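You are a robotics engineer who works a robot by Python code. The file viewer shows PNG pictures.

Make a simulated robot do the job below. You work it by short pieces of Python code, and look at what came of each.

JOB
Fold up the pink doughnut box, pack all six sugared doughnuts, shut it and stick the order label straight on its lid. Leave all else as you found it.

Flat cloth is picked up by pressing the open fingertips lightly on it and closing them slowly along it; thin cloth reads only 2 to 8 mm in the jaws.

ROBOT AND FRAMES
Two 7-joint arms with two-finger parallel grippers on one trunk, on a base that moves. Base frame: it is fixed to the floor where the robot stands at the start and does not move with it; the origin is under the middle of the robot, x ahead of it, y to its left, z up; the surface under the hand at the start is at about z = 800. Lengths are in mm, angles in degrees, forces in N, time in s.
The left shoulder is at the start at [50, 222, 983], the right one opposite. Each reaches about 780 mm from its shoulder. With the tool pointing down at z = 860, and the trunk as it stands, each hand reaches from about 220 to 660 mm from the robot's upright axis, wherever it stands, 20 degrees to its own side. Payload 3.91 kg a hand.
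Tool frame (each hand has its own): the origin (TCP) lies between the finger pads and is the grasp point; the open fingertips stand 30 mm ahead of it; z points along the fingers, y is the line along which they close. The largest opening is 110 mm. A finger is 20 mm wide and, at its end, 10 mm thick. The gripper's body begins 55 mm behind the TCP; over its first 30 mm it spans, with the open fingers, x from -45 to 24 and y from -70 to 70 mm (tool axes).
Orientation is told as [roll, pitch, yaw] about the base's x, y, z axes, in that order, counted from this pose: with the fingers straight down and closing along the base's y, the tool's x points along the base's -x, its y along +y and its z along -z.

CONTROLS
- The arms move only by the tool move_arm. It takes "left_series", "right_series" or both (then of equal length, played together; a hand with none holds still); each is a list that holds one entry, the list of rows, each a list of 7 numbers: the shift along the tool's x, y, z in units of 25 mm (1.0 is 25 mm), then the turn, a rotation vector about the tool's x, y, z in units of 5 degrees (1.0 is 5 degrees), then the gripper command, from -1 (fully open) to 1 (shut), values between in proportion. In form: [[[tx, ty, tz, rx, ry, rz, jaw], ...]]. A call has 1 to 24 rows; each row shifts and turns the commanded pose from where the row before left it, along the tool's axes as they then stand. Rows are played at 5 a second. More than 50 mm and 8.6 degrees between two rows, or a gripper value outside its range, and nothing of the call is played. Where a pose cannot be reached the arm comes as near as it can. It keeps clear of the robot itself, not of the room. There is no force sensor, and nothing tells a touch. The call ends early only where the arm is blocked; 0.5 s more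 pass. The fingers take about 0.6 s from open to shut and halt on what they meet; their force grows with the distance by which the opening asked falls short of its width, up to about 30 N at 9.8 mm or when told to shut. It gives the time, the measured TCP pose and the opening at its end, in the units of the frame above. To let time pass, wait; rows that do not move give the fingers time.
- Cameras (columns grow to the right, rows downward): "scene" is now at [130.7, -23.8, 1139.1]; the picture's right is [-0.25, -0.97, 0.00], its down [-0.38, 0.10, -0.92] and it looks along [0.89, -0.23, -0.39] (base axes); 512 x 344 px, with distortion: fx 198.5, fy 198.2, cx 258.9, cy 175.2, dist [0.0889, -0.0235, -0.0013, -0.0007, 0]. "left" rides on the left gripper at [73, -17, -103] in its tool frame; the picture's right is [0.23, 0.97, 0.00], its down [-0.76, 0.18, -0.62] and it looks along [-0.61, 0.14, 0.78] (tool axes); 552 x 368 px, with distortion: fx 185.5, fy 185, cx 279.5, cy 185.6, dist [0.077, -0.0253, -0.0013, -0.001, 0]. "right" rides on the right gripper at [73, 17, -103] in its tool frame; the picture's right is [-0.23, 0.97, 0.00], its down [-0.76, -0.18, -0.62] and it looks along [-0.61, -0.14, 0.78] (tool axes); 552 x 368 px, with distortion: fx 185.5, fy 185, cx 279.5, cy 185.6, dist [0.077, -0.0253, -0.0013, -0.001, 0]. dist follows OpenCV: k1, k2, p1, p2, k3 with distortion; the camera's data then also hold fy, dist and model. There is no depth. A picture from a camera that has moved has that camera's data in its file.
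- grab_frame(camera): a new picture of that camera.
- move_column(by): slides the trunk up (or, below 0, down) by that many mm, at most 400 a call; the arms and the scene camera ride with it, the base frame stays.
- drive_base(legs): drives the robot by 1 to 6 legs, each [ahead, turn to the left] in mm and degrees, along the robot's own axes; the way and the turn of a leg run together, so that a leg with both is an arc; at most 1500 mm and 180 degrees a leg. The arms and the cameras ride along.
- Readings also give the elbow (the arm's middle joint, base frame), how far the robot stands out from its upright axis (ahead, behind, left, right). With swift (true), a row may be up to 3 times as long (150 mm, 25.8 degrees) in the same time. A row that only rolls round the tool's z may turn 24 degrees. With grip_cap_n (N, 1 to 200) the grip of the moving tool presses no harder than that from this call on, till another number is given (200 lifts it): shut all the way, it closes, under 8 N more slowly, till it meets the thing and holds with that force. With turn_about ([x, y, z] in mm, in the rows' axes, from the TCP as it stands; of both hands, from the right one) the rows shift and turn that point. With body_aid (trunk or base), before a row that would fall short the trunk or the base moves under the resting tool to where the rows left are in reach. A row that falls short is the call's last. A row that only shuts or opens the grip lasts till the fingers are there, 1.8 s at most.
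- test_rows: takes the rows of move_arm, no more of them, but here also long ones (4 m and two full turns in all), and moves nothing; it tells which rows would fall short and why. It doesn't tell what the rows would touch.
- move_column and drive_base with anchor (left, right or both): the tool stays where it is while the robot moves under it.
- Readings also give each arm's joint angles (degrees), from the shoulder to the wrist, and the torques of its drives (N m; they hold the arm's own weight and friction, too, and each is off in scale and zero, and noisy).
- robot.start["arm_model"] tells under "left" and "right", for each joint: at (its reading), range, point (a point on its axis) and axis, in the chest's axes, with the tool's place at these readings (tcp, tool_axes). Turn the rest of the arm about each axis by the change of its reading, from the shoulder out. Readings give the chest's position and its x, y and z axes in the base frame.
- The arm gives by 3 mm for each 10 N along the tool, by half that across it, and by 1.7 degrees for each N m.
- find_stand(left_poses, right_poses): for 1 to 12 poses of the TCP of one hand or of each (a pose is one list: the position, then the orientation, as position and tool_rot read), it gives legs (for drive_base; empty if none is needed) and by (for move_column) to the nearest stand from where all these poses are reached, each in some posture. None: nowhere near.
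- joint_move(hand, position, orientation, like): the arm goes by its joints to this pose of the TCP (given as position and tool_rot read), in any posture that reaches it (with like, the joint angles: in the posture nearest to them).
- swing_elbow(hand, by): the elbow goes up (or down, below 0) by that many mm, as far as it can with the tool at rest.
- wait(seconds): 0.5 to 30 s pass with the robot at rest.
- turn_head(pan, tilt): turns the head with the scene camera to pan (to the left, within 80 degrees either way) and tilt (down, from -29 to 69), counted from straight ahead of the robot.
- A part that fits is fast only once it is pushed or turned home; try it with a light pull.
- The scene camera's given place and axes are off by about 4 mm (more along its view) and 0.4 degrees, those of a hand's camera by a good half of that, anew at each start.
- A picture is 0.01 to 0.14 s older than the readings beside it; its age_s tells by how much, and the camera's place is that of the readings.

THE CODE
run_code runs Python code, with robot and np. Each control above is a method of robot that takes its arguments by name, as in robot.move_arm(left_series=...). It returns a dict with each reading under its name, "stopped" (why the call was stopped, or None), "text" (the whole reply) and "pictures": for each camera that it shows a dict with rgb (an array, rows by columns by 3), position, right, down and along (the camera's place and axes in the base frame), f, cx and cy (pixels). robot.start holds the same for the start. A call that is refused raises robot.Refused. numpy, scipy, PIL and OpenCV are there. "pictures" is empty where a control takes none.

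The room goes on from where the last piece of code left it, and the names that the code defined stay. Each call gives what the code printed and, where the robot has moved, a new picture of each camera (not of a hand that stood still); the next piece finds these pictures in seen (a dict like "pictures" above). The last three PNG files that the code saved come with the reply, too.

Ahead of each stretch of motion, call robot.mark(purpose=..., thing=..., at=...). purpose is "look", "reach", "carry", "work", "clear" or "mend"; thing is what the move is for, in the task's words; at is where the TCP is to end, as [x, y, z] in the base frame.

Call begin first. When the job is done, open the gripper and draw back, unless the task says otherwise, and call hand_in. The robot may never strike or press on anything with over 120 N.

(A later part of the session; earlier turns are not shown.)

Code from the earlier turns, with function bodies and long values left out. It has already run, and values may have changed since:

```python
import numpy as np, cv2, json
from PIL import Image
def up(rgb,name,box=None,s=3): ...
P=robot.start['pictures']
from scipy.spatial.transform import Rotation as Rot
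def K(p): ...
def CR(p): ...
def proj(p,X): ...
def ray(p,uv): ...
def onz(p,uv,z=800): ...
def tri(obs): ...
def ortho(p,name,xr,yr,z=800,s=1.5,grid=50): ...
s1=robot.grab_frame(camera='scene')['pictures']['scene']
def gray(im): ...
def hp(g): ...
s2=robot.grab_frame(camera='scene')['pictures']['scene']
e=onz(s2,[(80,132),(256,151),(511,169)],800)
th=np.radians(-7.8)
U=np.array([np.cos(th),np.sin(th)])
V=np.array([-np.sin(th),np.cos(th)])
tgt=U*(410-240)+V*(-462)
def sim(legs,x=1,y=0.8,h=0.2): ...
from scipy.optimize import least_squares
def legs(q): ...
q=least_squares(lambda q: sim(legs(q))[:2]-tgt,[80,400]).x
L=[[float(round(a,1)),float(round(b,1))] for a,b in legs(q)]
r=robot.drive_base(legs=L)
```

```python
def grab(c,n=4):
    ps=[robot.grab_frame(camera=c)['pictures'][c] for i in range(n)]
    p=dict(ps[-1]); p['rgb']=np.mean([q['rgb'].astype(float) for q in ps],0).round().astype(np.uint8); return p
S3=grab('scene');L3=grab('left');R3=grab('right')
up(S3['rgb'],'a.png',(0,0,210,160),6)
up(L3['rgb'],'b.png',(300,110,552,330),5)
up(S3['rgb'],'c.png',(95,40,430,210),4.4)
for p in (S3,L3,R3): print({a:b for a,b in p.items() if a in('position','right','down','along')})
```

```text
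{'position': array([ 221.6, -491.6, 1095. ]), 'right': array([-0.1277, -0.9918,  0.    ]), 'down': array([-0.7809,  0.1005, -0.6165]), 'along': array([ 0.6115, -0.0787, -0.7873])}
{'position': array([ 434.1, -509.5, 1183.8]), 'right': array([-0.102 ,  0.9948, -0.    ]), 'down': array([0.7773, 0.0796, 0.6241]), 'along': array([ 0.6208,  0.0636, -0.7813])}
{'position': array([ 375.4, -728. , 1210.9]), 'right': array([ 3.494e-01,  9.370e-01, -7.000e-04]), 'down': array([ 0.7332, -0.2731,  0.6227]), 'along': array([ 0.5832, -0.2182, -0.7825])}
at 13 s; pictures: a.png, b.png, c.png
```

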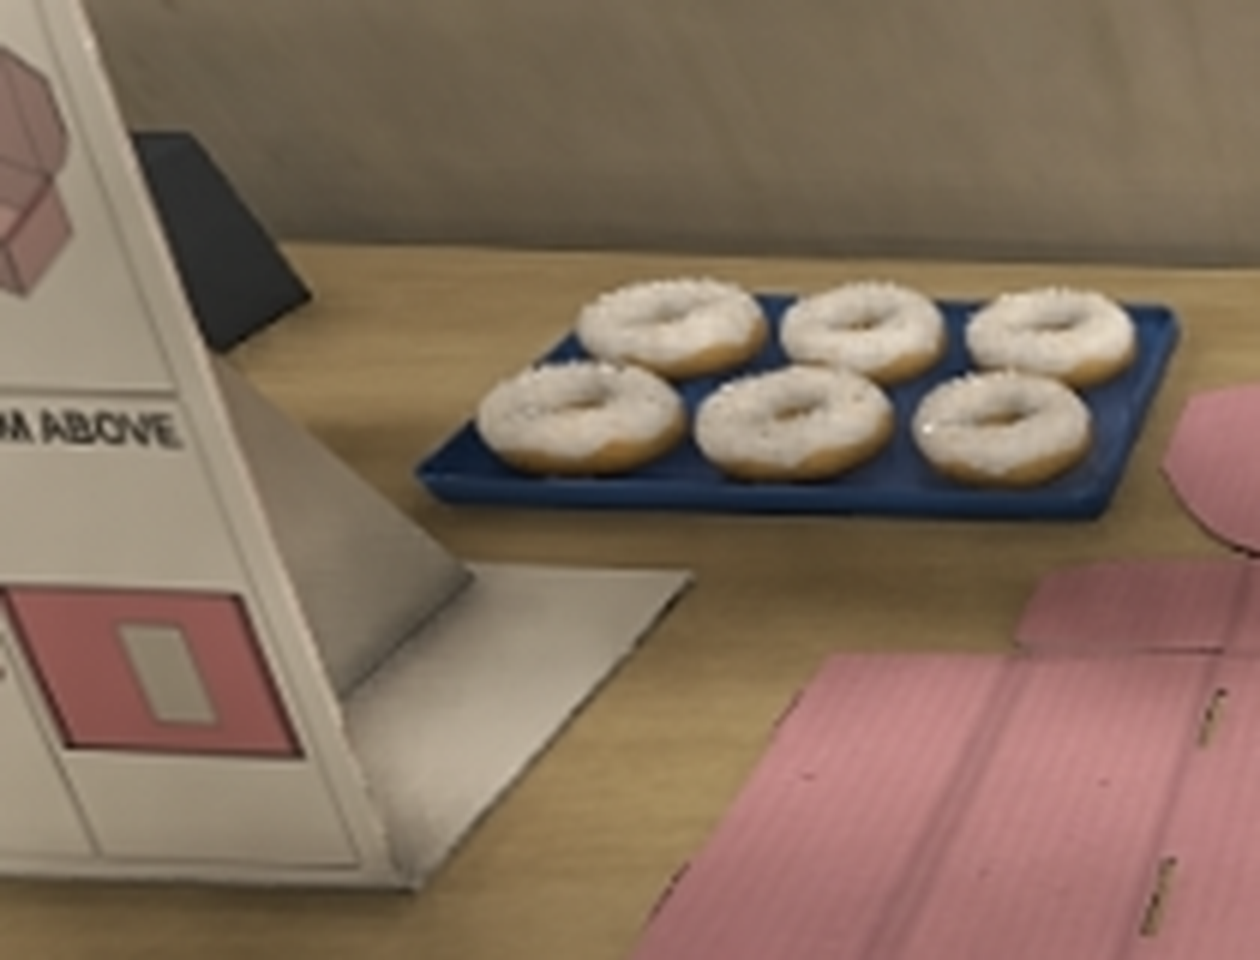

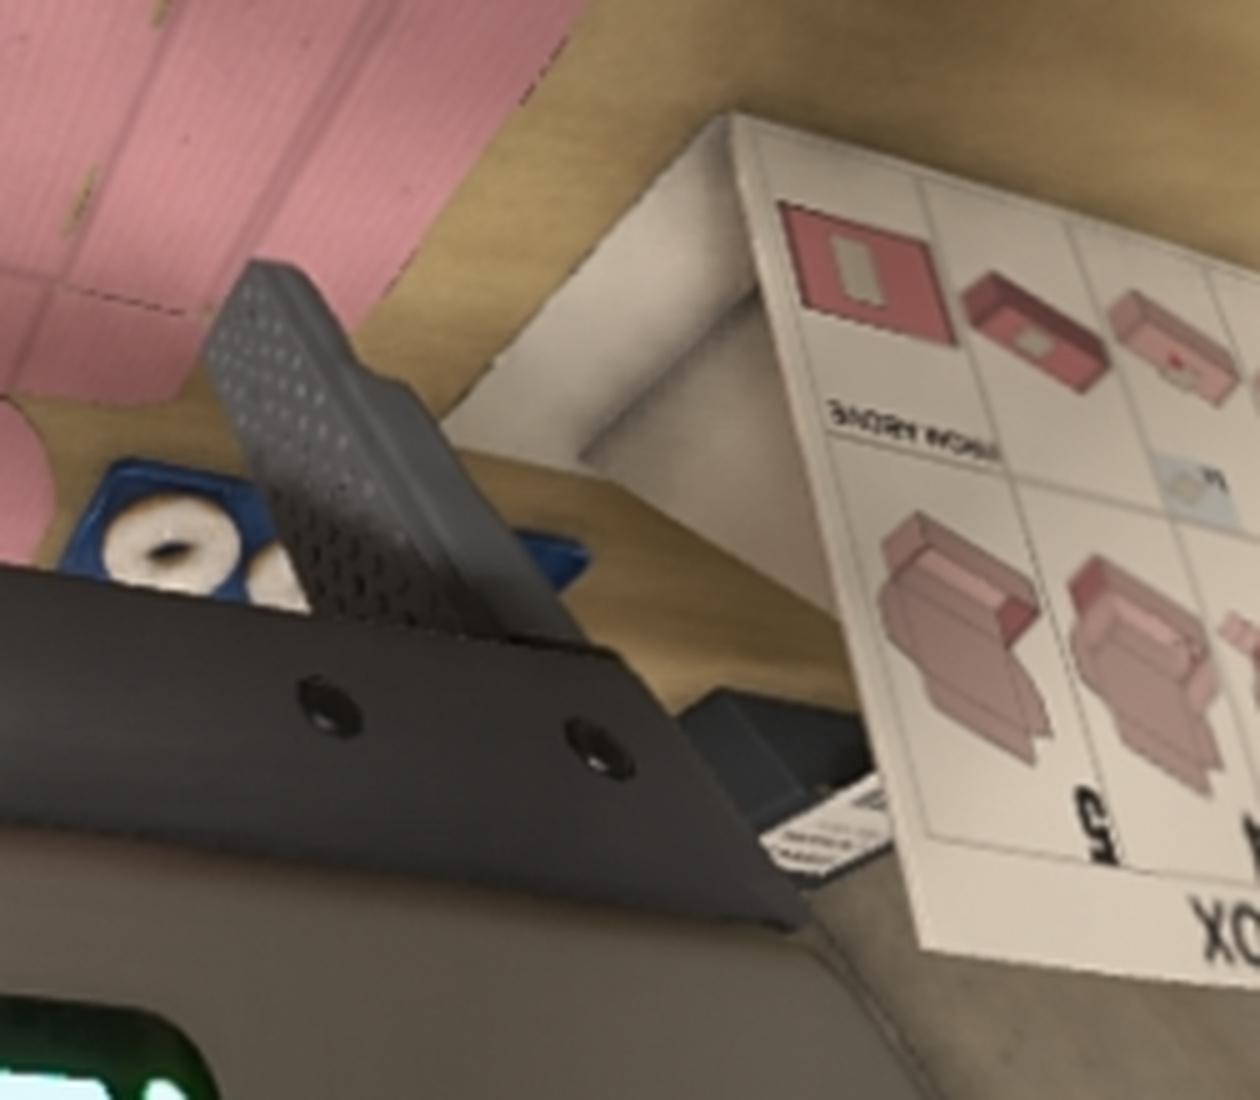

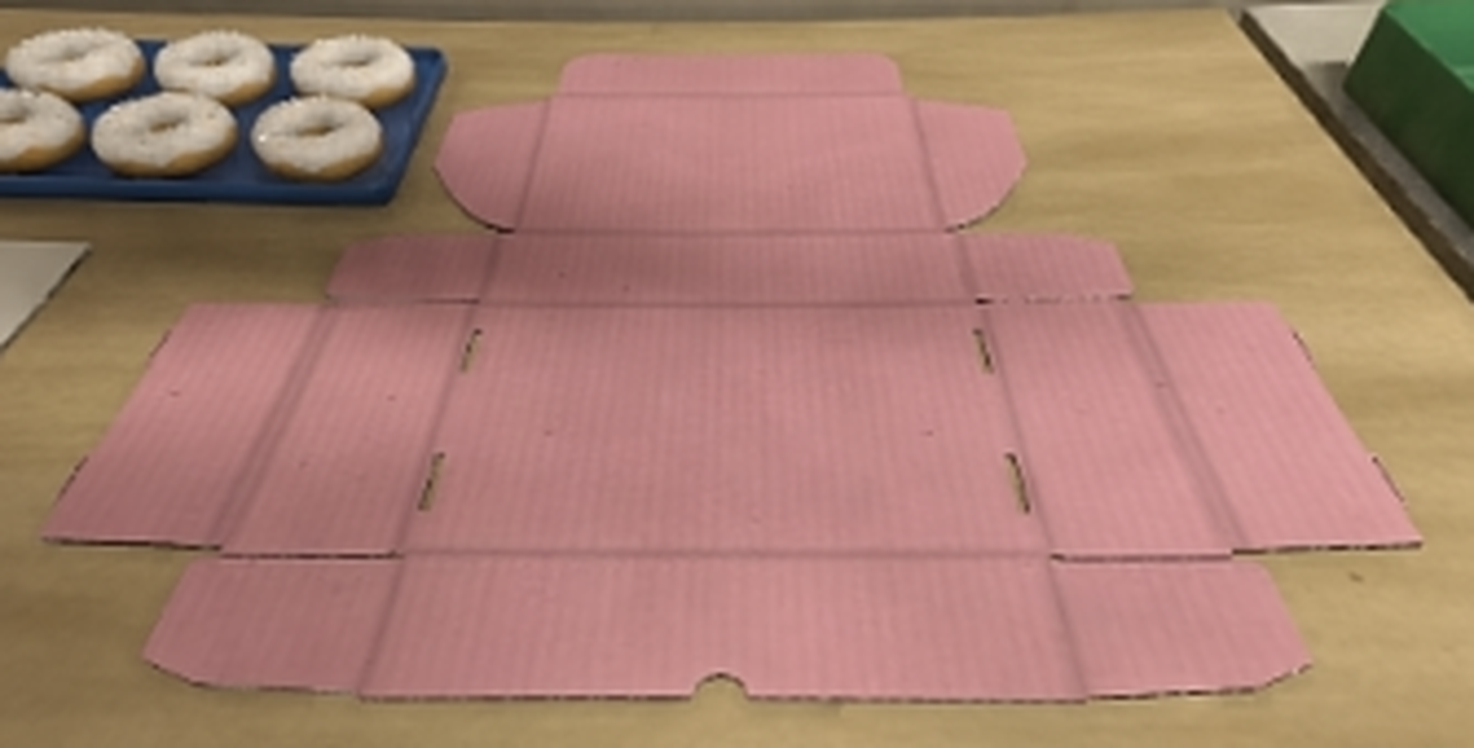

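```python
TH=np.radians(-7.8); O=np.array([560.,-535.,0])
def RT(): return Rot.from_euler('z',TH).as_matrix()
def T2B(X): return np.array(X,float)@RT().T+O
def B2T(X): return (np.array(X,float)-O)@RT()
def orthoT(p,name,ur,vr,z=800,s=2,grid=50):
    us=np.arange(ur[1],ur[0],-1/s); vs=np.arange(vr[1],vr[0],-1/s)
    X,Y=np.meshgrid(us,vs,indexing='ij')
    uv=proj(p,T2B(np.c_[X.ravel(),Y.ravel(),np.full(X.size,z)])).astype(np.float32)
    im=np.ascontiguousarray(cv2.remap(p['rgb'],uv[:,0].reshape(X.shape),uv[:,1].reshape(X.shape),cv2.INTER_CUBIC))
    if grid:
      ov=im.copy()
      for x in range(int(np.ceil(ur[0]/grid))*grid,ur[1],grid):
        r=int(round((ur[1]-x)*s)); cv2.line(ov,(0,r),(im.shape[1],r),(0,255,255),1)
        for q in (im,ov): cv2.putText(q,str(x),(2,r-2),0,0.45,(0,0,255),1)
      for y in range(int(np.ceil(vr[0]/grid))*grid,vr[1],grid):
        c=int(round((vr[1]-y)*s)); cv2.line(ov,(c,0),(c,im.shape[0]),(0,255,255),1)
        for q in (im,ov): cv2.putText(q,str(y),(c+2,12),0,0.45,(0,0,255),1)
      im=cv2.addWeighted(im,0.8,ov,0.2,0)
    if name: Image.fromarray(im).save(name)
    return im
for p,n in ((S3,'a.png'),(L3,'b.png'),(R3,'c.png')): orthoT(p,n,(-240,460),(-360,360),802,2)
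```

```text
at 13 s; pictures: a.png, b.png, c.png
```

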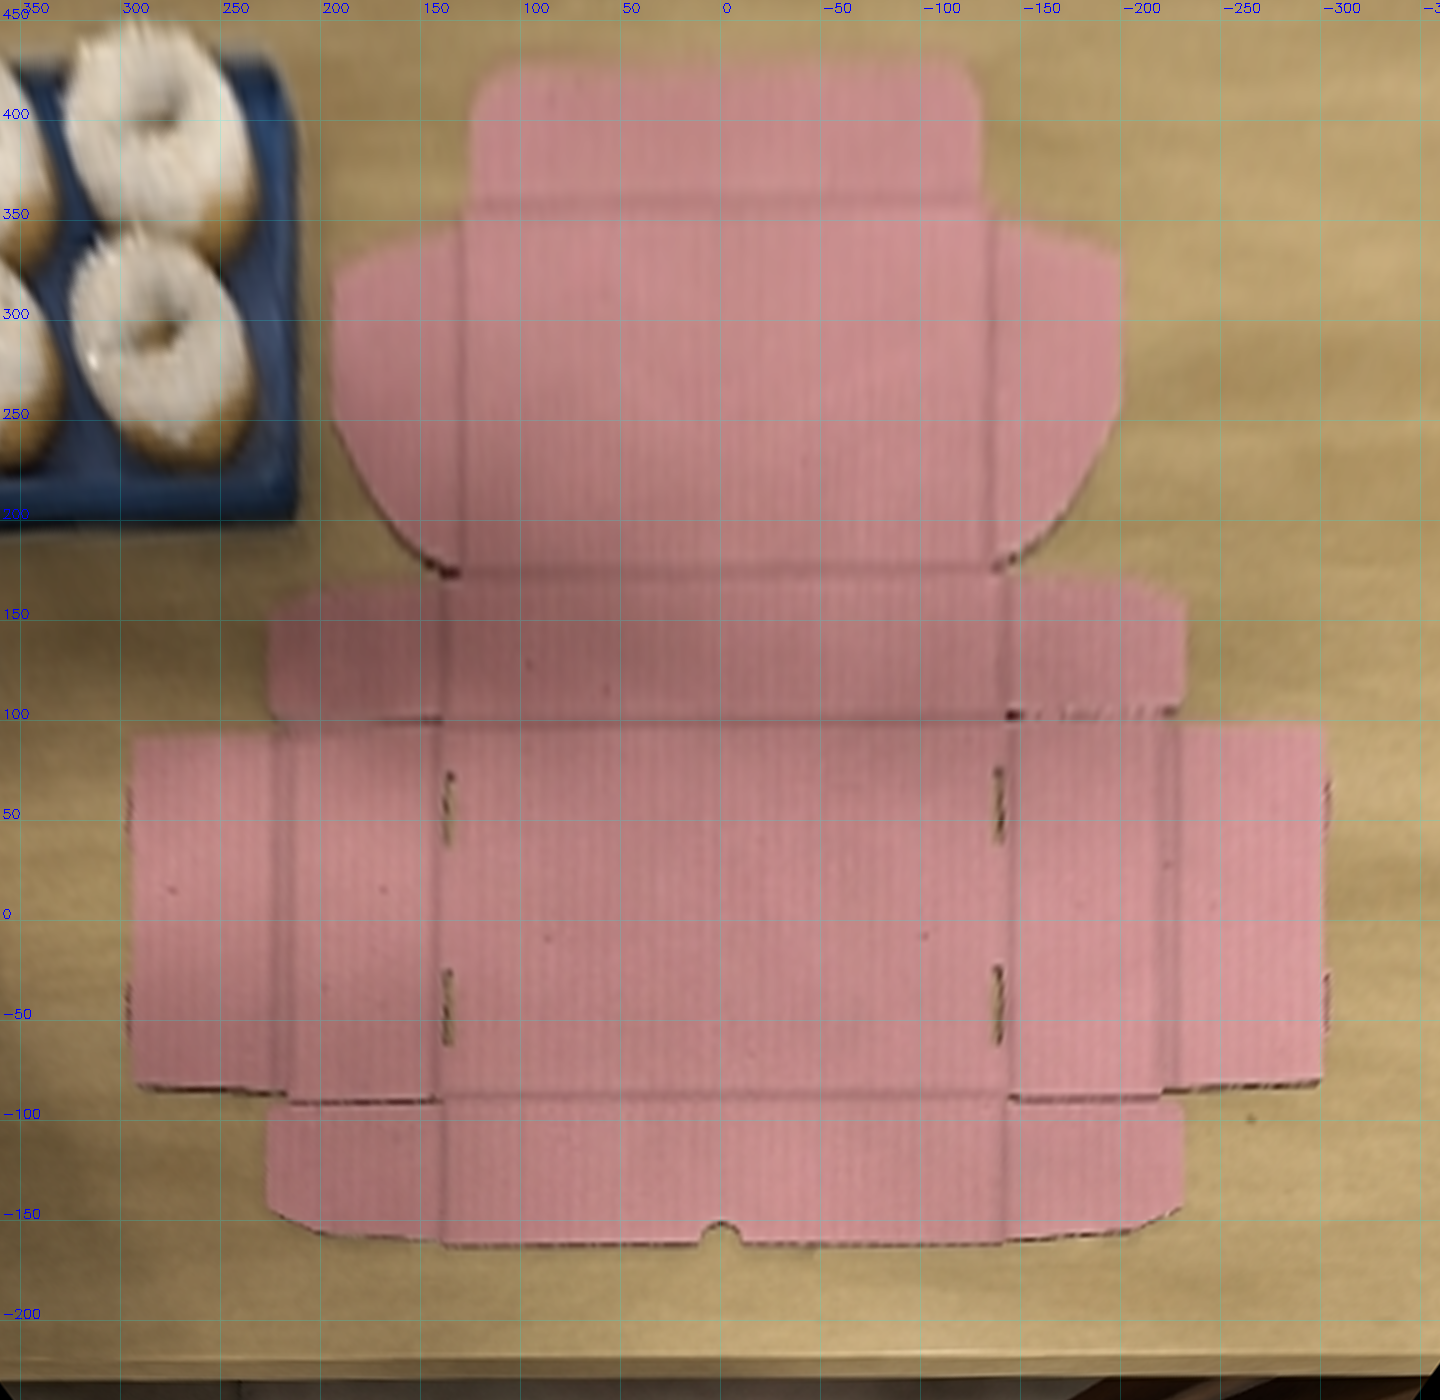

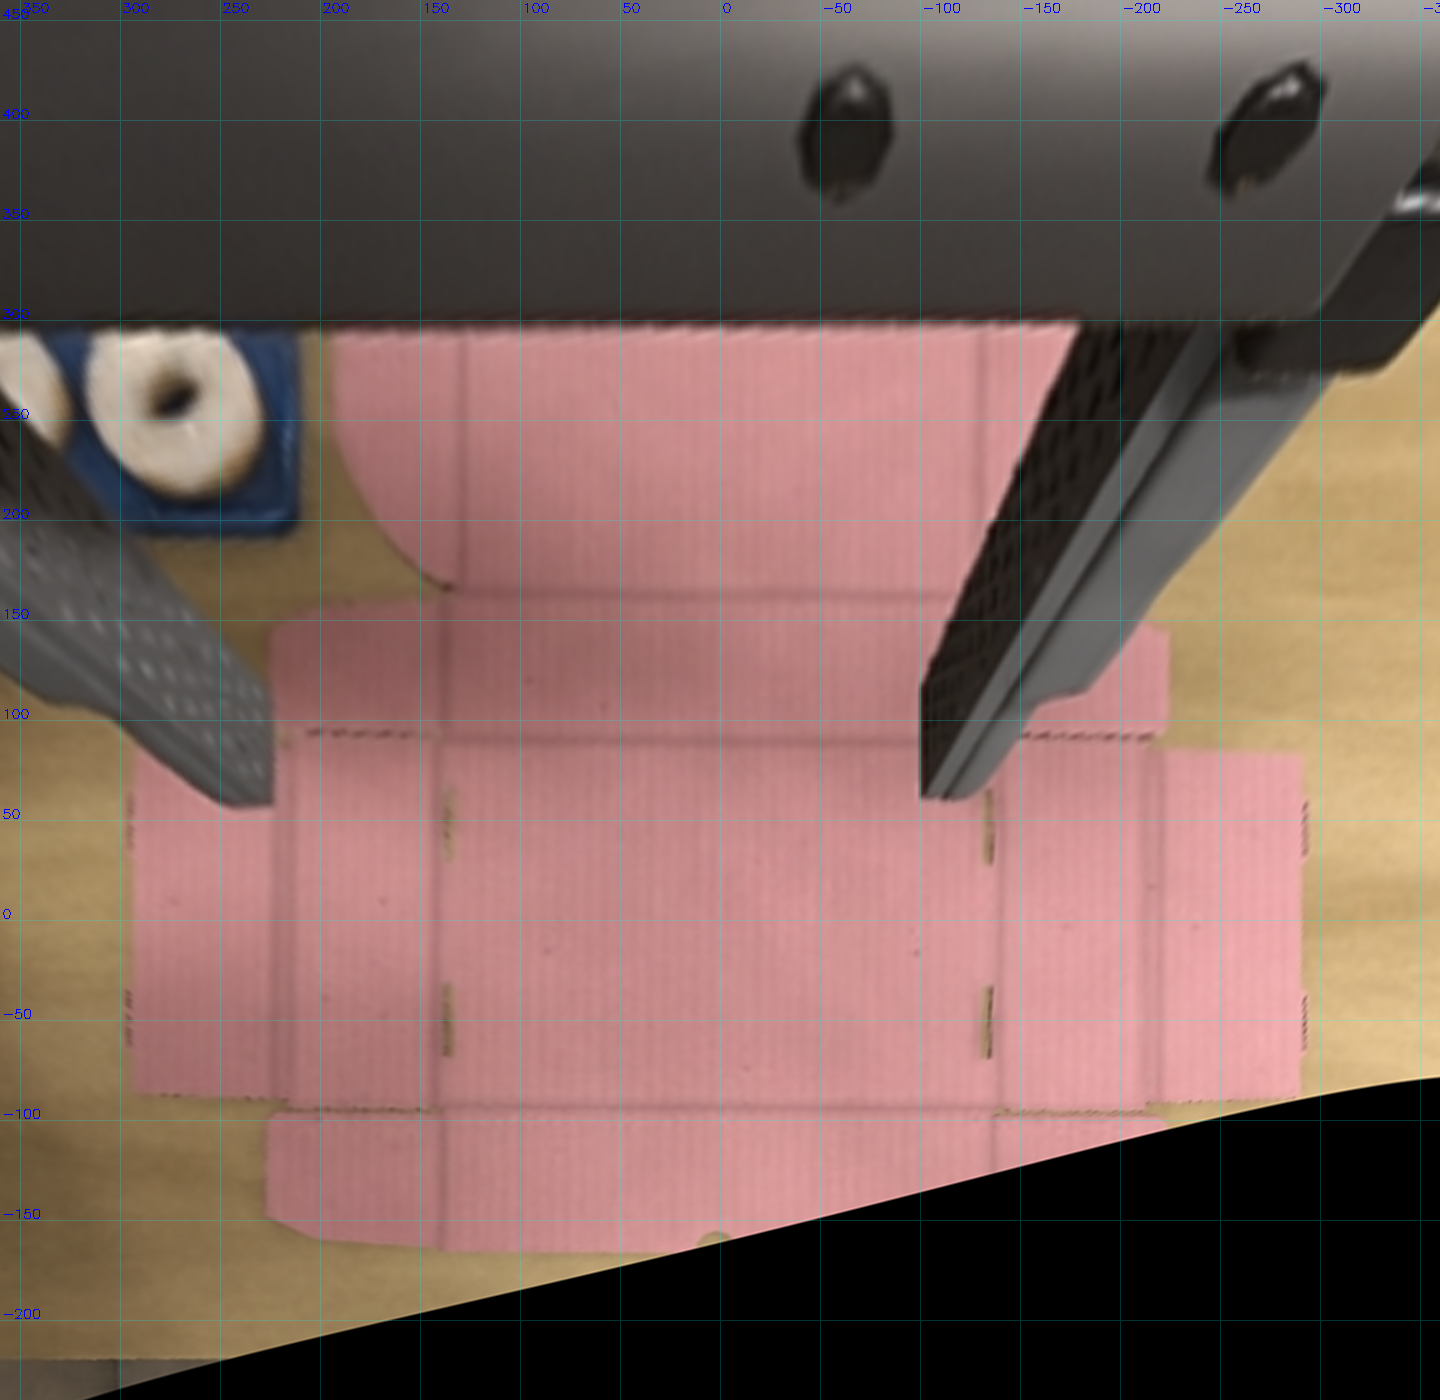

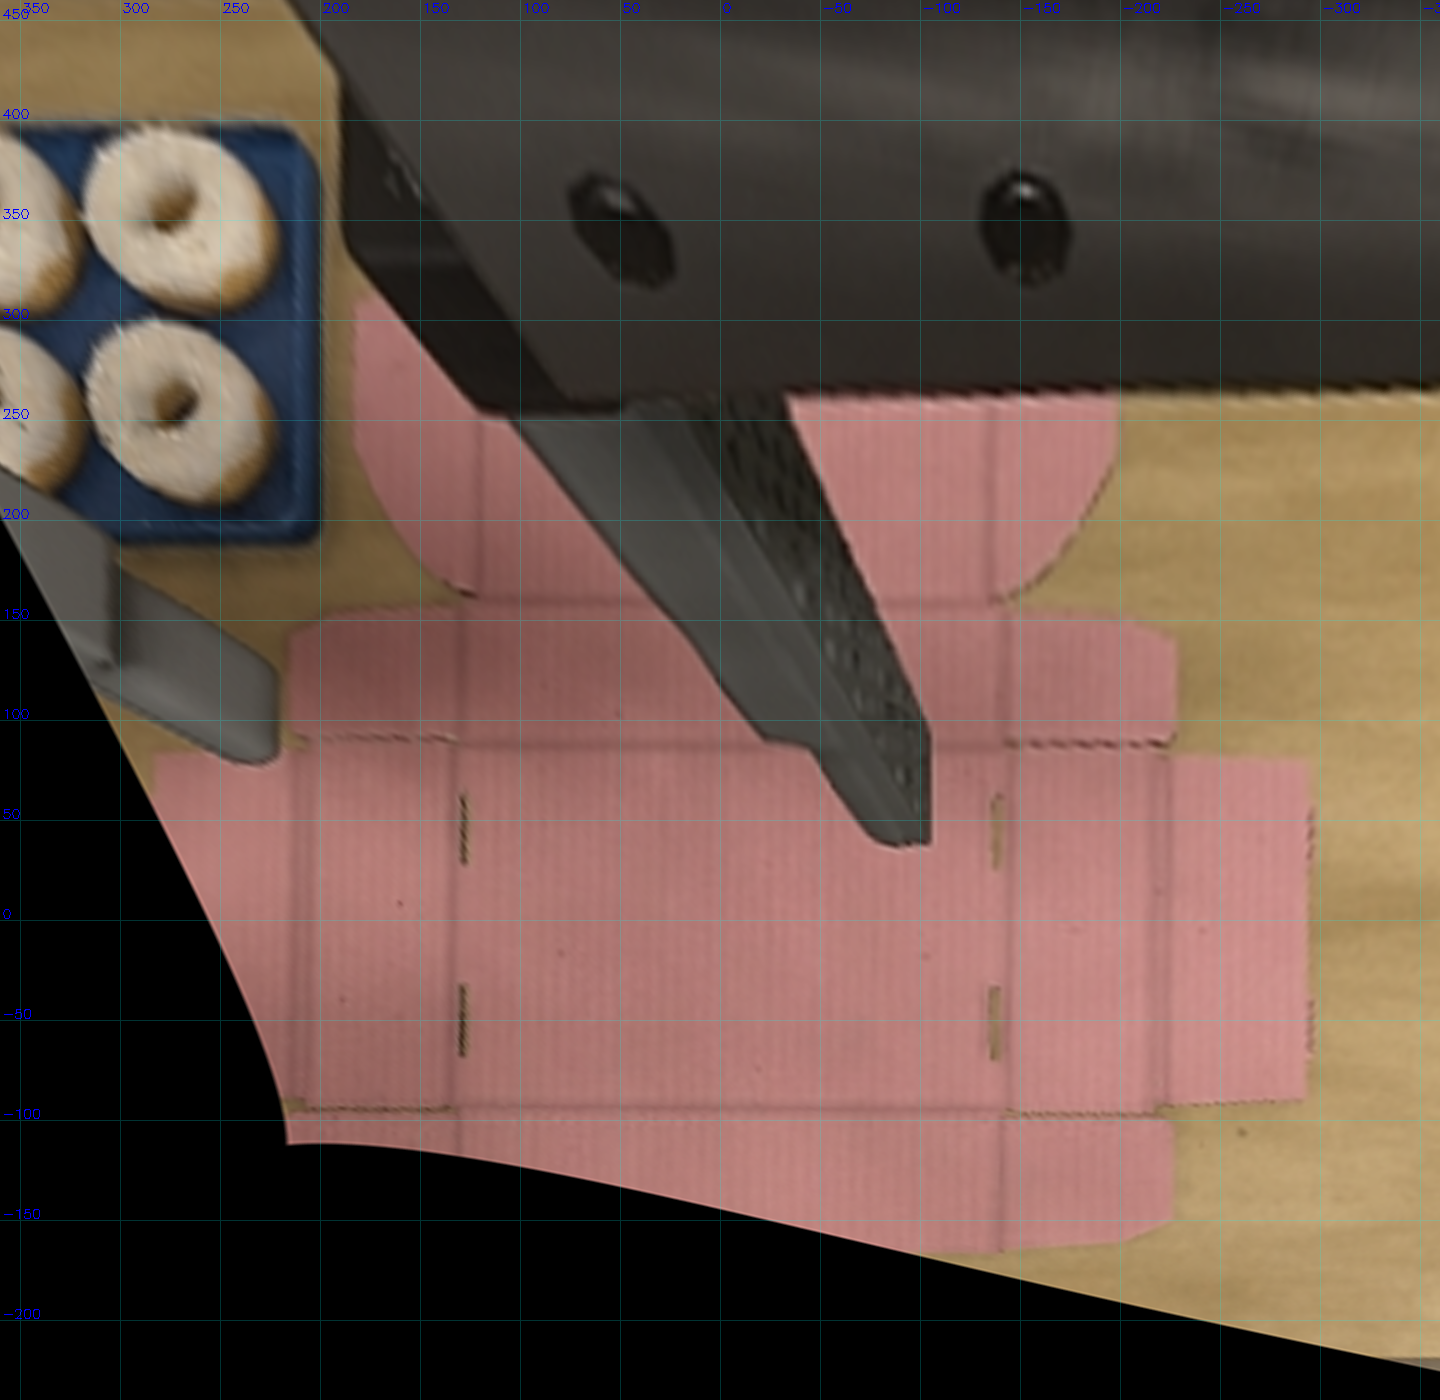

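```python
views=[('scene',P['scene']),('scene',s1),('scene',s2),('scene',S3),('left',P['left']),('left',L3),('right',P['right']),('right',R3)]
def feat(im):
    f=im.astype(np.float32)+3
    g=np.log(f.mean(2)); c=np.log(f[...,0]+f[...,2])-np.log(2*f[...,1])
    h=lambda a: cv2.GaussianBlur(a,(0,0),3)-cv2.GaussianBlur(a,(0,0),14)
    return np.dstack([h(g),h(c)])
ur=(-240,460);vr=(-360,360)
ref_L=orthoT(L3,None,ur,vr,802,2,0); ref_S=orthoT(S3,None,ur,vr,802,2,0)
FS=feat(ref_S)
# features in S3 ortho coordinates
pts=[(-89,140),(-88,-144),(100,140),(102,-145),(-43,137),(-42,-139),(56,137),(58,-139),(173,132),(176,-138),(-89,220),(-88,-225),(98,220),(102,-227),(-82,293),(-80,-301),(92,293),(97,-301),(-155,0),(-161,138),(-161,-142),(-147,224),(-145,-230),(352,128),(356,-134),(155,224),(160,-232)]
obs=[]
for vi,(c,p) in enumerate(views):
    im=orthoT(p,None,ur,vr,802,2,0); F=feat(im); row=[]
    for k,(u,v) in enumerate(pts):
        r0=int((ur[1]-u)*2);c0=int((vr[1]-v)*2);h=44;m=60
        if vi==3: obs.append((vi,k,proj(p,T2B([u,v,802]))[0])); continue
        t=FS[r0-h:r0+h+1,c0-h:c0+h+1]; w=F[r0-h-m:r0+h+m+1,c0-h-m:c0+h+m+1]
        if w.shape[:2]!=(2*(h+m)+1,)*2: continue
        R=cv2.matchTemplate(w,t,cv2.TM_CCOEFF_NORMED); i,j=np.unravel_index(R.argmax(),R.shape)
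        pa=im[r0+i-m-h:r0+i-m+h,c0+j-m-h:c0+j-m+h].astype(float)
        dark=(pa[...,0]<pa[...,2]*1.12+2).mean()
        if R.max()>0.72 and dark<0.01 and 0<i<2*m and 0<j<2*m:
            du=-(i-m)/2;dv=-(j-m)/2; row.append((k,du,dv,round(float(R.max()),2)))
            obs.append((vi,k,proj(p,T2B([u+du,v+dv,802]))[0]))
    print(vi,c,row)
```

```text
0 scene [(0, np.float64(4.5), np.float64(-13.0), 0.76), (1, np.float64(3.5), np.float64(-18.5), 0.74), (2, np.float64(7.0), np.float64(-14.0), 0.8), (3, np.float64(4.0), np.float64(-19.0), 0.75), (4, np.float64(5.0), np.float64(-14.5), 0.83), (5, np.float64(4.0), np.float64(-18.5), 0.78), (6, np.float64(5.0), np.float64(-15.5), 0.81), (7, np.float64(3.0), np.float64(-18.5), 0.78), (10, np.float64(5.0), np.float64(-10.5), 0.81), (13, np.float64(4.5), np.float64(-21.5), 0.76), (14, np.float64(3.5), np.float64(-9.0), 0.78), (18, np.float64(2.5), np.float64(-16.0), 0.79), (19, np.float64(3.0), np.float64(-11.0), 0.87), (20, np.float64(1.0), np.float64(17.5), 0.8), (21, np.float64(3.0), np.float64(-11.0), 0.76), (24, np.float64(7.5), np.float64(-22.0), 0.72), (26, np.float64(5.5), np.float64(-24.0), 0.74)]
1 scene [(0, np.float64(-0.5), np.float64(-7.0), 0.85), (1, np.float64(-0.5), np.float64(-9.0), 0.73), (4, np.float64(-1.0), np.float64(-9.0), 0.79), (6, np.float64(-4.0), np.float64(-9.5), 0.75), (9, np.float64(-7.0), np.float64(-6.5), 0.78), (10, np.float64(-0.5), np.float64(-7.0), 0.81), (14, np.float64(-1.0), np.float64(-4.0), 0.75), (16, np.float64(-2.0), np.float64(-7.0), 0.76), (18, np.float64(0.0), np.float64(-8.5), 0.77), (19, np.float64(0.0), np.float64(-6.5), 0.84), (20, np.float64(0.0), np.float64(-11.5), 0.82), (21, np.float64(-0.5), np.float64(-7.0), 0.76), (24, np.float64(-9.5), np.float64(-7.5), 0.72), (25, np.float64(-3.0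), np.float64(-8.5), 0.73)]
2 scene [(0, np.float64(12.5), np.float64(-13.0), 0.93), (4, np.float64(12.5), np.float64(-14.5), 0.81), (6, np.float64(14.5), np.float64(-15.5), 0.74), (8, np.float64(19.5), np.float64(-6.0), 0.75), (10, np.float64(11.0), np.float64(-10.0), 0.72), (19, np.float64(10.0), np.float64(-11.5), 0.82), (24, np.float64(24.5), np.float64(-24.0), 0.89)]
3 scene []
4 left [(0, np.float64(-2.5), np.float64(3.0), 0.94), (2, np.float64(-7.5), np.float64(2.5), 0.85), (4, np.float64(-4.5), np.float64(1.5), 0.87), (6, np.float64(-8.0), np.float64(1.0), 0.79), (8, np.float64(-9.0), np.float64(4.5), 0.86), (19, np.float64(-1.5), np.float64(4.0), 0.89), (21, np.float64(-2.0), np.float64(1.0), 0.72)]
5 left [(0, np.float64(-4.5), np.float64(0.0), 0.82), (4, np.float64(-6.0), np.float64(0.5), 0.94), (5, np.float64(-9.0), np.float64(5.5), 0.9), (6, np.float64(-6.5), np.float64(0.0), 0.81), (8, np.float64(-8.0), np.float64(0.5), 0.82), (10, np.float64(-4.0), np.float64(0.0), 0.78), (13, np.float64(-13.0), np.float64(9.0), 0.82), (14, np.float64(-4.0), np.float64(0.0), 0.73), (17, np.float64(-14.0), np.float64(11.0), 0.93), (21, np.float64(-4.0), np.float64(0.0), 0.94), (25, np.float64(-6.5), np.float64(-1.0), 0.87)]
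6 right [(0, np.float64(-6.0), np.float64(-1.0), 0.89), (1, np.float64(-10.0), np.float64(8.0), 0.85), (4, np.float64(-8.0), np.float64(-2.0), 0.88), (5, np.float64(-12.5), np.float64(8.5), 0.87), (6, np.float64(-14.5), np.float64(-3.5), 0.73), (7, np.float64(-18.5), np.float64(7.5), 0.91), (10, np.float64(-5.5), np.float64(-2.0), 0.76), (11, np.float64(-11.5), np.float64(13.0), 0.89), (12, np.float64(-10.5), np.float64(-4.0), 0.82), (13, np.float64(-19.5), np.float64(12.0), 0.85), (14, np.float64(-4.5), np.float64(-4.5), 0.82), (15, np.float64(-12.0), np.float64(16.0), 0.81), (16, np.float64(-10.0), np.float64(-5.0), 0.89), (17, np.float64(-21.0), np.float64(15.0), 0.94), (18, np.float64(-6.0), np.float64(3.5), 0.77), (19, np.float64(-4.0), np.float64(0.0), 0.83), (20, np.float64(-7.0), np.float64(9.0), 0.79), (21, np.float64(-4.5), np.float64(-3.0), 0.9), (22, np.float64(-9.5), np.float64(12.5), 0.85)]
7 right [(1, np.float64(-7.5), np.float64(1.5), 0.83), (2, np.float64(-10.0), np.float64(-8.5), 0.74), (4, np.float64(-6.5), np.float64(-7.5), 0.94), (5, np.float64(-9.5), np.float64(2.0), 0.82), (6, np.float64(-11.5), np.float64(-8.0), 0.87), (7, np.float64(-14.0), np.float64(1.0), 0.79), (8, np.float64(-11.5), np.float64(-9.0), 0.73), (9, np.float64(-17.5), np.float64(0.0), 0.86), (11, np.float64(-9.0), np.float64(5.5), 0.76), (13, np.float64(-16.0), np.float64(4.5), 0.88), (17, np.float64(-17.5), np.float64(7.5), 0.93), (22, np.float64(-6.5), np.float64(5.0), 0.86), (26, np.float64(-18.5), np.float64(4.5), 0.92)]
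at 13 s; pictures: none, as the robot has not moved
```

```python
def corr(p,e,w=None):
    q=dict(p); R=CR(p)  # rows cam axes
    pos=np.array(p['position'])+R.T@e[:3]; R2=(R.T@Rot.from_rotvec(np.radians(e[3:6])).as_matrix()).T
    if w is not None:
        pos=pos+w[:3]; R2=R2@Rot.from_rotvec(np.radians(w[3:6])).as_matrix().T
    q['position']=pos; q['right'],q['down'],q['along']=R2; return q
cams=['scene','left','right']; NP=len(pts); NV=len(views)
def unpack(x):
    return x[:18].reshape(3,6),x[18],x[19:19+2*NP].reshape(NP,2),x[19+2*NP:19+2*NP+6*NV].reshape(NV,6),x[-3:]
def resid(x,zp=None):
    E,z,pp,W,b=unpack(x); out=[]
    X=T2B(np.c_[pp,np.full(NP,z)])
    for vi,(c,p) in enumerate(views):
        Xv=X
        if vi in (0,1,2,4,6): Xv=X@Rot.from_euler('z',b[2],degrees=True).as_matrix().T+[b[0],b[1],0]
        q=corr(p,E[cams.index(c)],W[vi]); o=[a for a in obs if a[0]==vi]
        out.append(((proj(q,Xv[[a[1] for a in o]])-np.array([a[2] for a in o]))/0.3).ravel())
    pri=np.r_[(E/np.array([[3,3,5,.3,.3,.3],[1.7,1.7,3,.2,.2,.2],[1.7,1.7,3,.2,.2,.2]])).ravel(),(W/np.array([.6,.6,.6,.08,.08,.08])).ravel(),b/np.array([2,2,.2]),(z-802)/(10 if zp is None else zp)]
    return np.concatenate(out),pri
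def f(x):
    a,b=resid(x); return np.r_[np.sign(a)*np.sqrt(4*np.log1p(a*a/4)),b]
x0=np.r_[np.zeros(18),802,np.array(pts,float).ravel(),np.zeros(6*NV),np.zeros(3)]
sol=least_squares(f,x0); E,z,pp,W,b=unpack(sol.x)
np.set_printoptions(precision=2,suppress=True,linewidth=160)
print(E,z,b,W,sep='\n'); print(np.median(np.abs(resid(sol.x)[0]))*.3)
cov=np.linalg.inv(sol.jac.T@sol.jac); print(np.sqrt(np.diag(cov))[:23])
for a,q in zip(pts,pp): print(a,q)
```

```text
[[ 0.54  4.2   3.81 -0.14 -0.26  0.4 ]
 [ 0.08 -0.87 -0.11  0.06 -0.28 -0.01]
 [ 0.9   1.04 -4.5  -0.13  0.03 -0.1 ]]
801.2602234341631
[ 0.85 -0.52 -0.04]
[[ 0.02  0.03 -0.17 -0.01  0.04  0.02]
 [ 0.12  0.07  0.05 -0.   -0.02  0.03]
 [ 0.15  0.01 -0.05  0.01  0.01 -0.03]
 [-0.23 -0.17  0.01 -0.01 -0.02 -0.03]
 [-0.29 -0.11  0.16 -0.04  0.02 -0.04]
 [ 0.21  0.07 -0.22 -0.   -0.02  0.02]
 [-0.07  0.05  0.28 -0.03  0.    0.03]
 [ 0.1   0.05 -0.06  0.02 -0.03 -0.02]]
0.0953071202257263
[1.12 1.27 1.23 0.08 0.1  0.09 1.19 1.26 1.45 0.13 0.11 0.1  1.14 1.25 1.46 0.12 0.1  0.11 1.93 1.37 1.27 1.35 1.22]
(-89, 140) [-93.55 138.63]
(-88, -144) [ -95.5  -140.38]
(100, 140) [ 92.09 137.63]
(102, -145) [  89.38 -141.48]
(-43, 137) [-49.28 134.73]
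(-42, -139) [ -51.22 -135.26]
(56, 137) [ 46.41 134.07]
(58, -139) [  45.72 -135.69]
(173, 132) [164.74 130.09]
(176, -138) [ 161.94 -135.14]
(-89, 220) [-93.05 218.12]
(-88, -225) [ -96.78 -218.53]
(98, 220) [ 91.31 217.18]
(102, -227) [  88.47 -221.04]
(-82, 293) [-85.7  290.75]
(-80, -301) [ -89.14 -292.57]
(92, 293) [ 86.09 289.79]
(97, -301) [  82.3  -293.05]
(-155, 0) [-160.2     0.74]
(-161, 138) [-164.66  137.59]
(-161, -142) [-166.96 -138.  ]
(-147, 224) [-150.95  221.77]
(-145, -230) [-152.17 -223.92]
(352, 128) [338.19 124.95]
(356, -134) [ 337.07 -131.19]
(155, 224) [147.52 220.34]
(160, -232) [ 144.48 -226.37]
at 13 s; pictures: none, as the robot has not moved
```

```python
CAL={c:E[i].copy() for i,c in enumerate(cams)}
def cal(p,c): q=corr(p,CAL[c]); q['cam']=c; return q
def G(c,n=3): return cal(grab(c,n),c)
# blank frame
cen=pp[[4,5,6,7]].mean(0); dv=(pp[[0,2,4,6,10,12,14,16]]-pp[[1,3,5,7,11,13,15,17]]).sum(0)
ang=np.arctan2(-dv[0],dv[1]); print(cen,np.degrees(ang))
O=T2B([cen[0],cen[1],0]); TH=TH+ang; print(O,np.degrees(TH))
S3c,L3c,R3c=cal(S3,'scene'),cal(L3,'left'),cal(R3,'right')
orthoT(S3c,'a.png',(-260,520),(-420,760),801.3,1.3)
orthoT(L3c,'b.png',(-180,200),(-320,320),801.3,2.4)
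from scipy.signal import find_peaks
def prof(p,axis,fix,rng):
    t=np.arange(rng[0],rng[1],0.25); acc=0
    for f_ in np.linspace(fix[0],fix[1],30):
        X=np.c_[t,np.full(len(t),f_),np.full(len(t),801.3)] if axis=='u' else np.c_[np.full(len(t),f_),t,np.full(len(t),801.3)]
        uv=proj(p,T2B(X)).astype(np.float32)
        acc=acc+cv2.remap(p['rgb'].astype(np.float32),uv[None,:,0],uv[None,:,1],cv2.INTER_CUBIC)[0]/30
    from scipy.ndimage import gaussian_filter1d as gf
    g=acc.mean(1); h=gf(g,16)-gf(g,2); pk=find_peaks(h,height=2.0)[0]
    c=gf(acc[:,2]/acc[:,1],3); d=np.abs(np.gradient(c)); ek=find_peaks(d,height=0.004)[0]
    return 'creases',t[pk],'edges',t[ek]
for n,p in (('S',S3c),('L',L3c),('R',R3c)):
    print(n,'u',prof(p,'u',(30,100),(-260,450)))
    print(n,'v base',prof(p,'v',(-20,20),(-320,320)))
    print(n,'v front',prof(p,'v',(-125,-105),(-320,320)))
    print(n,'v back',prof(p,'v',(110,135),(-320,320)))
    print(n,'v lid',prof(p,'v',(245,255),(-220,200)))
```

```text
[-2.09 -0.54] -0.3852344813287966
[ 557.85 -535.25    0.  ] -8.185234481328797
S u ('creases', array([-231.75, -222.  , -165.25,  -91.75,   90.5 ,  164.5 ,  344.5 ]), 'edges', array([-232.5 , -228.5 , -220.25, -164.5 ,  410.5 ]))
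S v base ('creases', array([-294.25, -221.25, -213.5 , -141.  ,  -81.  ,  -72.75,  -50.  ,  -42.25,  -19.25,    3.75,   11.25,   34.5 ,   57.25,   87.5 ,  118.75,  141.  ,  166.5 ,
        196.5 ,  213.  ,  220.75,  294.25]), 'edges', array([-292.5,  292. ]))
S v front ('creases', array([-227.5 , -198.75, -184.25, -176.25, -138.  ,  -93.5 ,  -86.  ,  -71.25,  -62.5 ,  -31.5 ,  -24.25,    6.75,   13.75,   30.  ,   75.5 ,   98.5 ,  121.  ,
        137.  ,  153.  ,  226.75]), 'edges', array([-225.25,  225.25]))
S v back ('creases', array([-227.25, -155.25, -137.75, -111.  ,  -79.75,  -49.  ,    4.75,   96.  ,  137.5 ,  227.  ]), 'edges', array([-225.  ,  225.25]))
S v lid ('creases', array([-195.5 , -129.5 ,  -71.25,  -39.75,   13.  ,  129.5 ,  195.75]), 'edges', array([-193.5,  193.5]))
code11:21: RuntimeWarning: invalid value encountered in divide
  c=gf(acc[:,2]/acc[:,1],3); d=np.abs(np.gradient(c)); ek=find_peaks(d,height=0.004)[0]
L u ('creases', array([-184.75,  -92.5 ,   90.75,  164.  ,  301.25]), 'edges', array([-165.]))
L v base ('creases', array([-295.  , -284.25, -222.25, -214.5 , -142.  ,  -73.75,  -50.75,  -20.25,   -5.  ,   33.75,  140.5 ,  195.75,  212.75,  220.5 ,  294.  ]), 'edges', array([-293.25,  291.75]))
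L v front ('creases', array([-217.25, -138.75,  -94.25,  -86.75,  -71.75,  -63.25,   13.  ,   98.  ,  136.75,  226.5 ]), 'edges', array([225.]))
L v back ('creases', array([-228.25, -185.  , -156.5 , -131.  , -129.  , -107.5 ,  136.75,  226.  ,  241.5 ,  250.25,  269.  ,  279.  ,  291.  ,  301.75]), 'edges', array([-226.25, -106.75,  223.75]))
L v lid ('creases', array([-206.25, -190.5 , -176.75, -161.  , -130.75,  -10.25,  128.5 ,  194.75]), 'edges', array([-207.25, -178.5 , -174.75, -161.25,  193.25]))
R u ('creases', array([-137.75,  -92.25,   90.5 ,  163.5 ,  261.5 ,  359.75]), 'edges', array([], dtype=float64))
R v base ('creases', array([-295.  , -222.5 , -214.75, -142.  ,  -82.  ,  -74.  ,  -51.  ,  -20.5 ,    2.5 ,   10.25,   33.75,  117.75,  139.75,  165.75,  195.25,  211.75,  219.5 ,
        273.  ]), 'edges', array([-293.25]))
R v front ('creases', array([-228.  , -177.  , -139.25, -117.25,  -94.25,  -72.25,  -63.5 ,  -32.5 ,   12.5 ,   74.25,   97.  ,  135.5 ,  224.5 ]), 'edges', array([-226.]))
R v back ('creases', array([-228.25, -138.75,  -87.5 ,  -80.75,  -62.  ,   -2.75,  136.5 ,  230.5 ,  309.25]), 'edges', array([-226.25,  223.5 ,  231.75]))
R v lid ('creases', array([-197.  , -148.  , -130.5 , -102.5 ,  -72.75,  -56.5 ,  -29.25,  -12.5 ,   -2.25,   10.75,   17.75,  107.  ,  128.5 ,  194.  ]), 'edges', array([-195.5 ,  -31.75,  -30.  ,  192.5 ]))
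at 13 s; pictures: a.png, b.png
```

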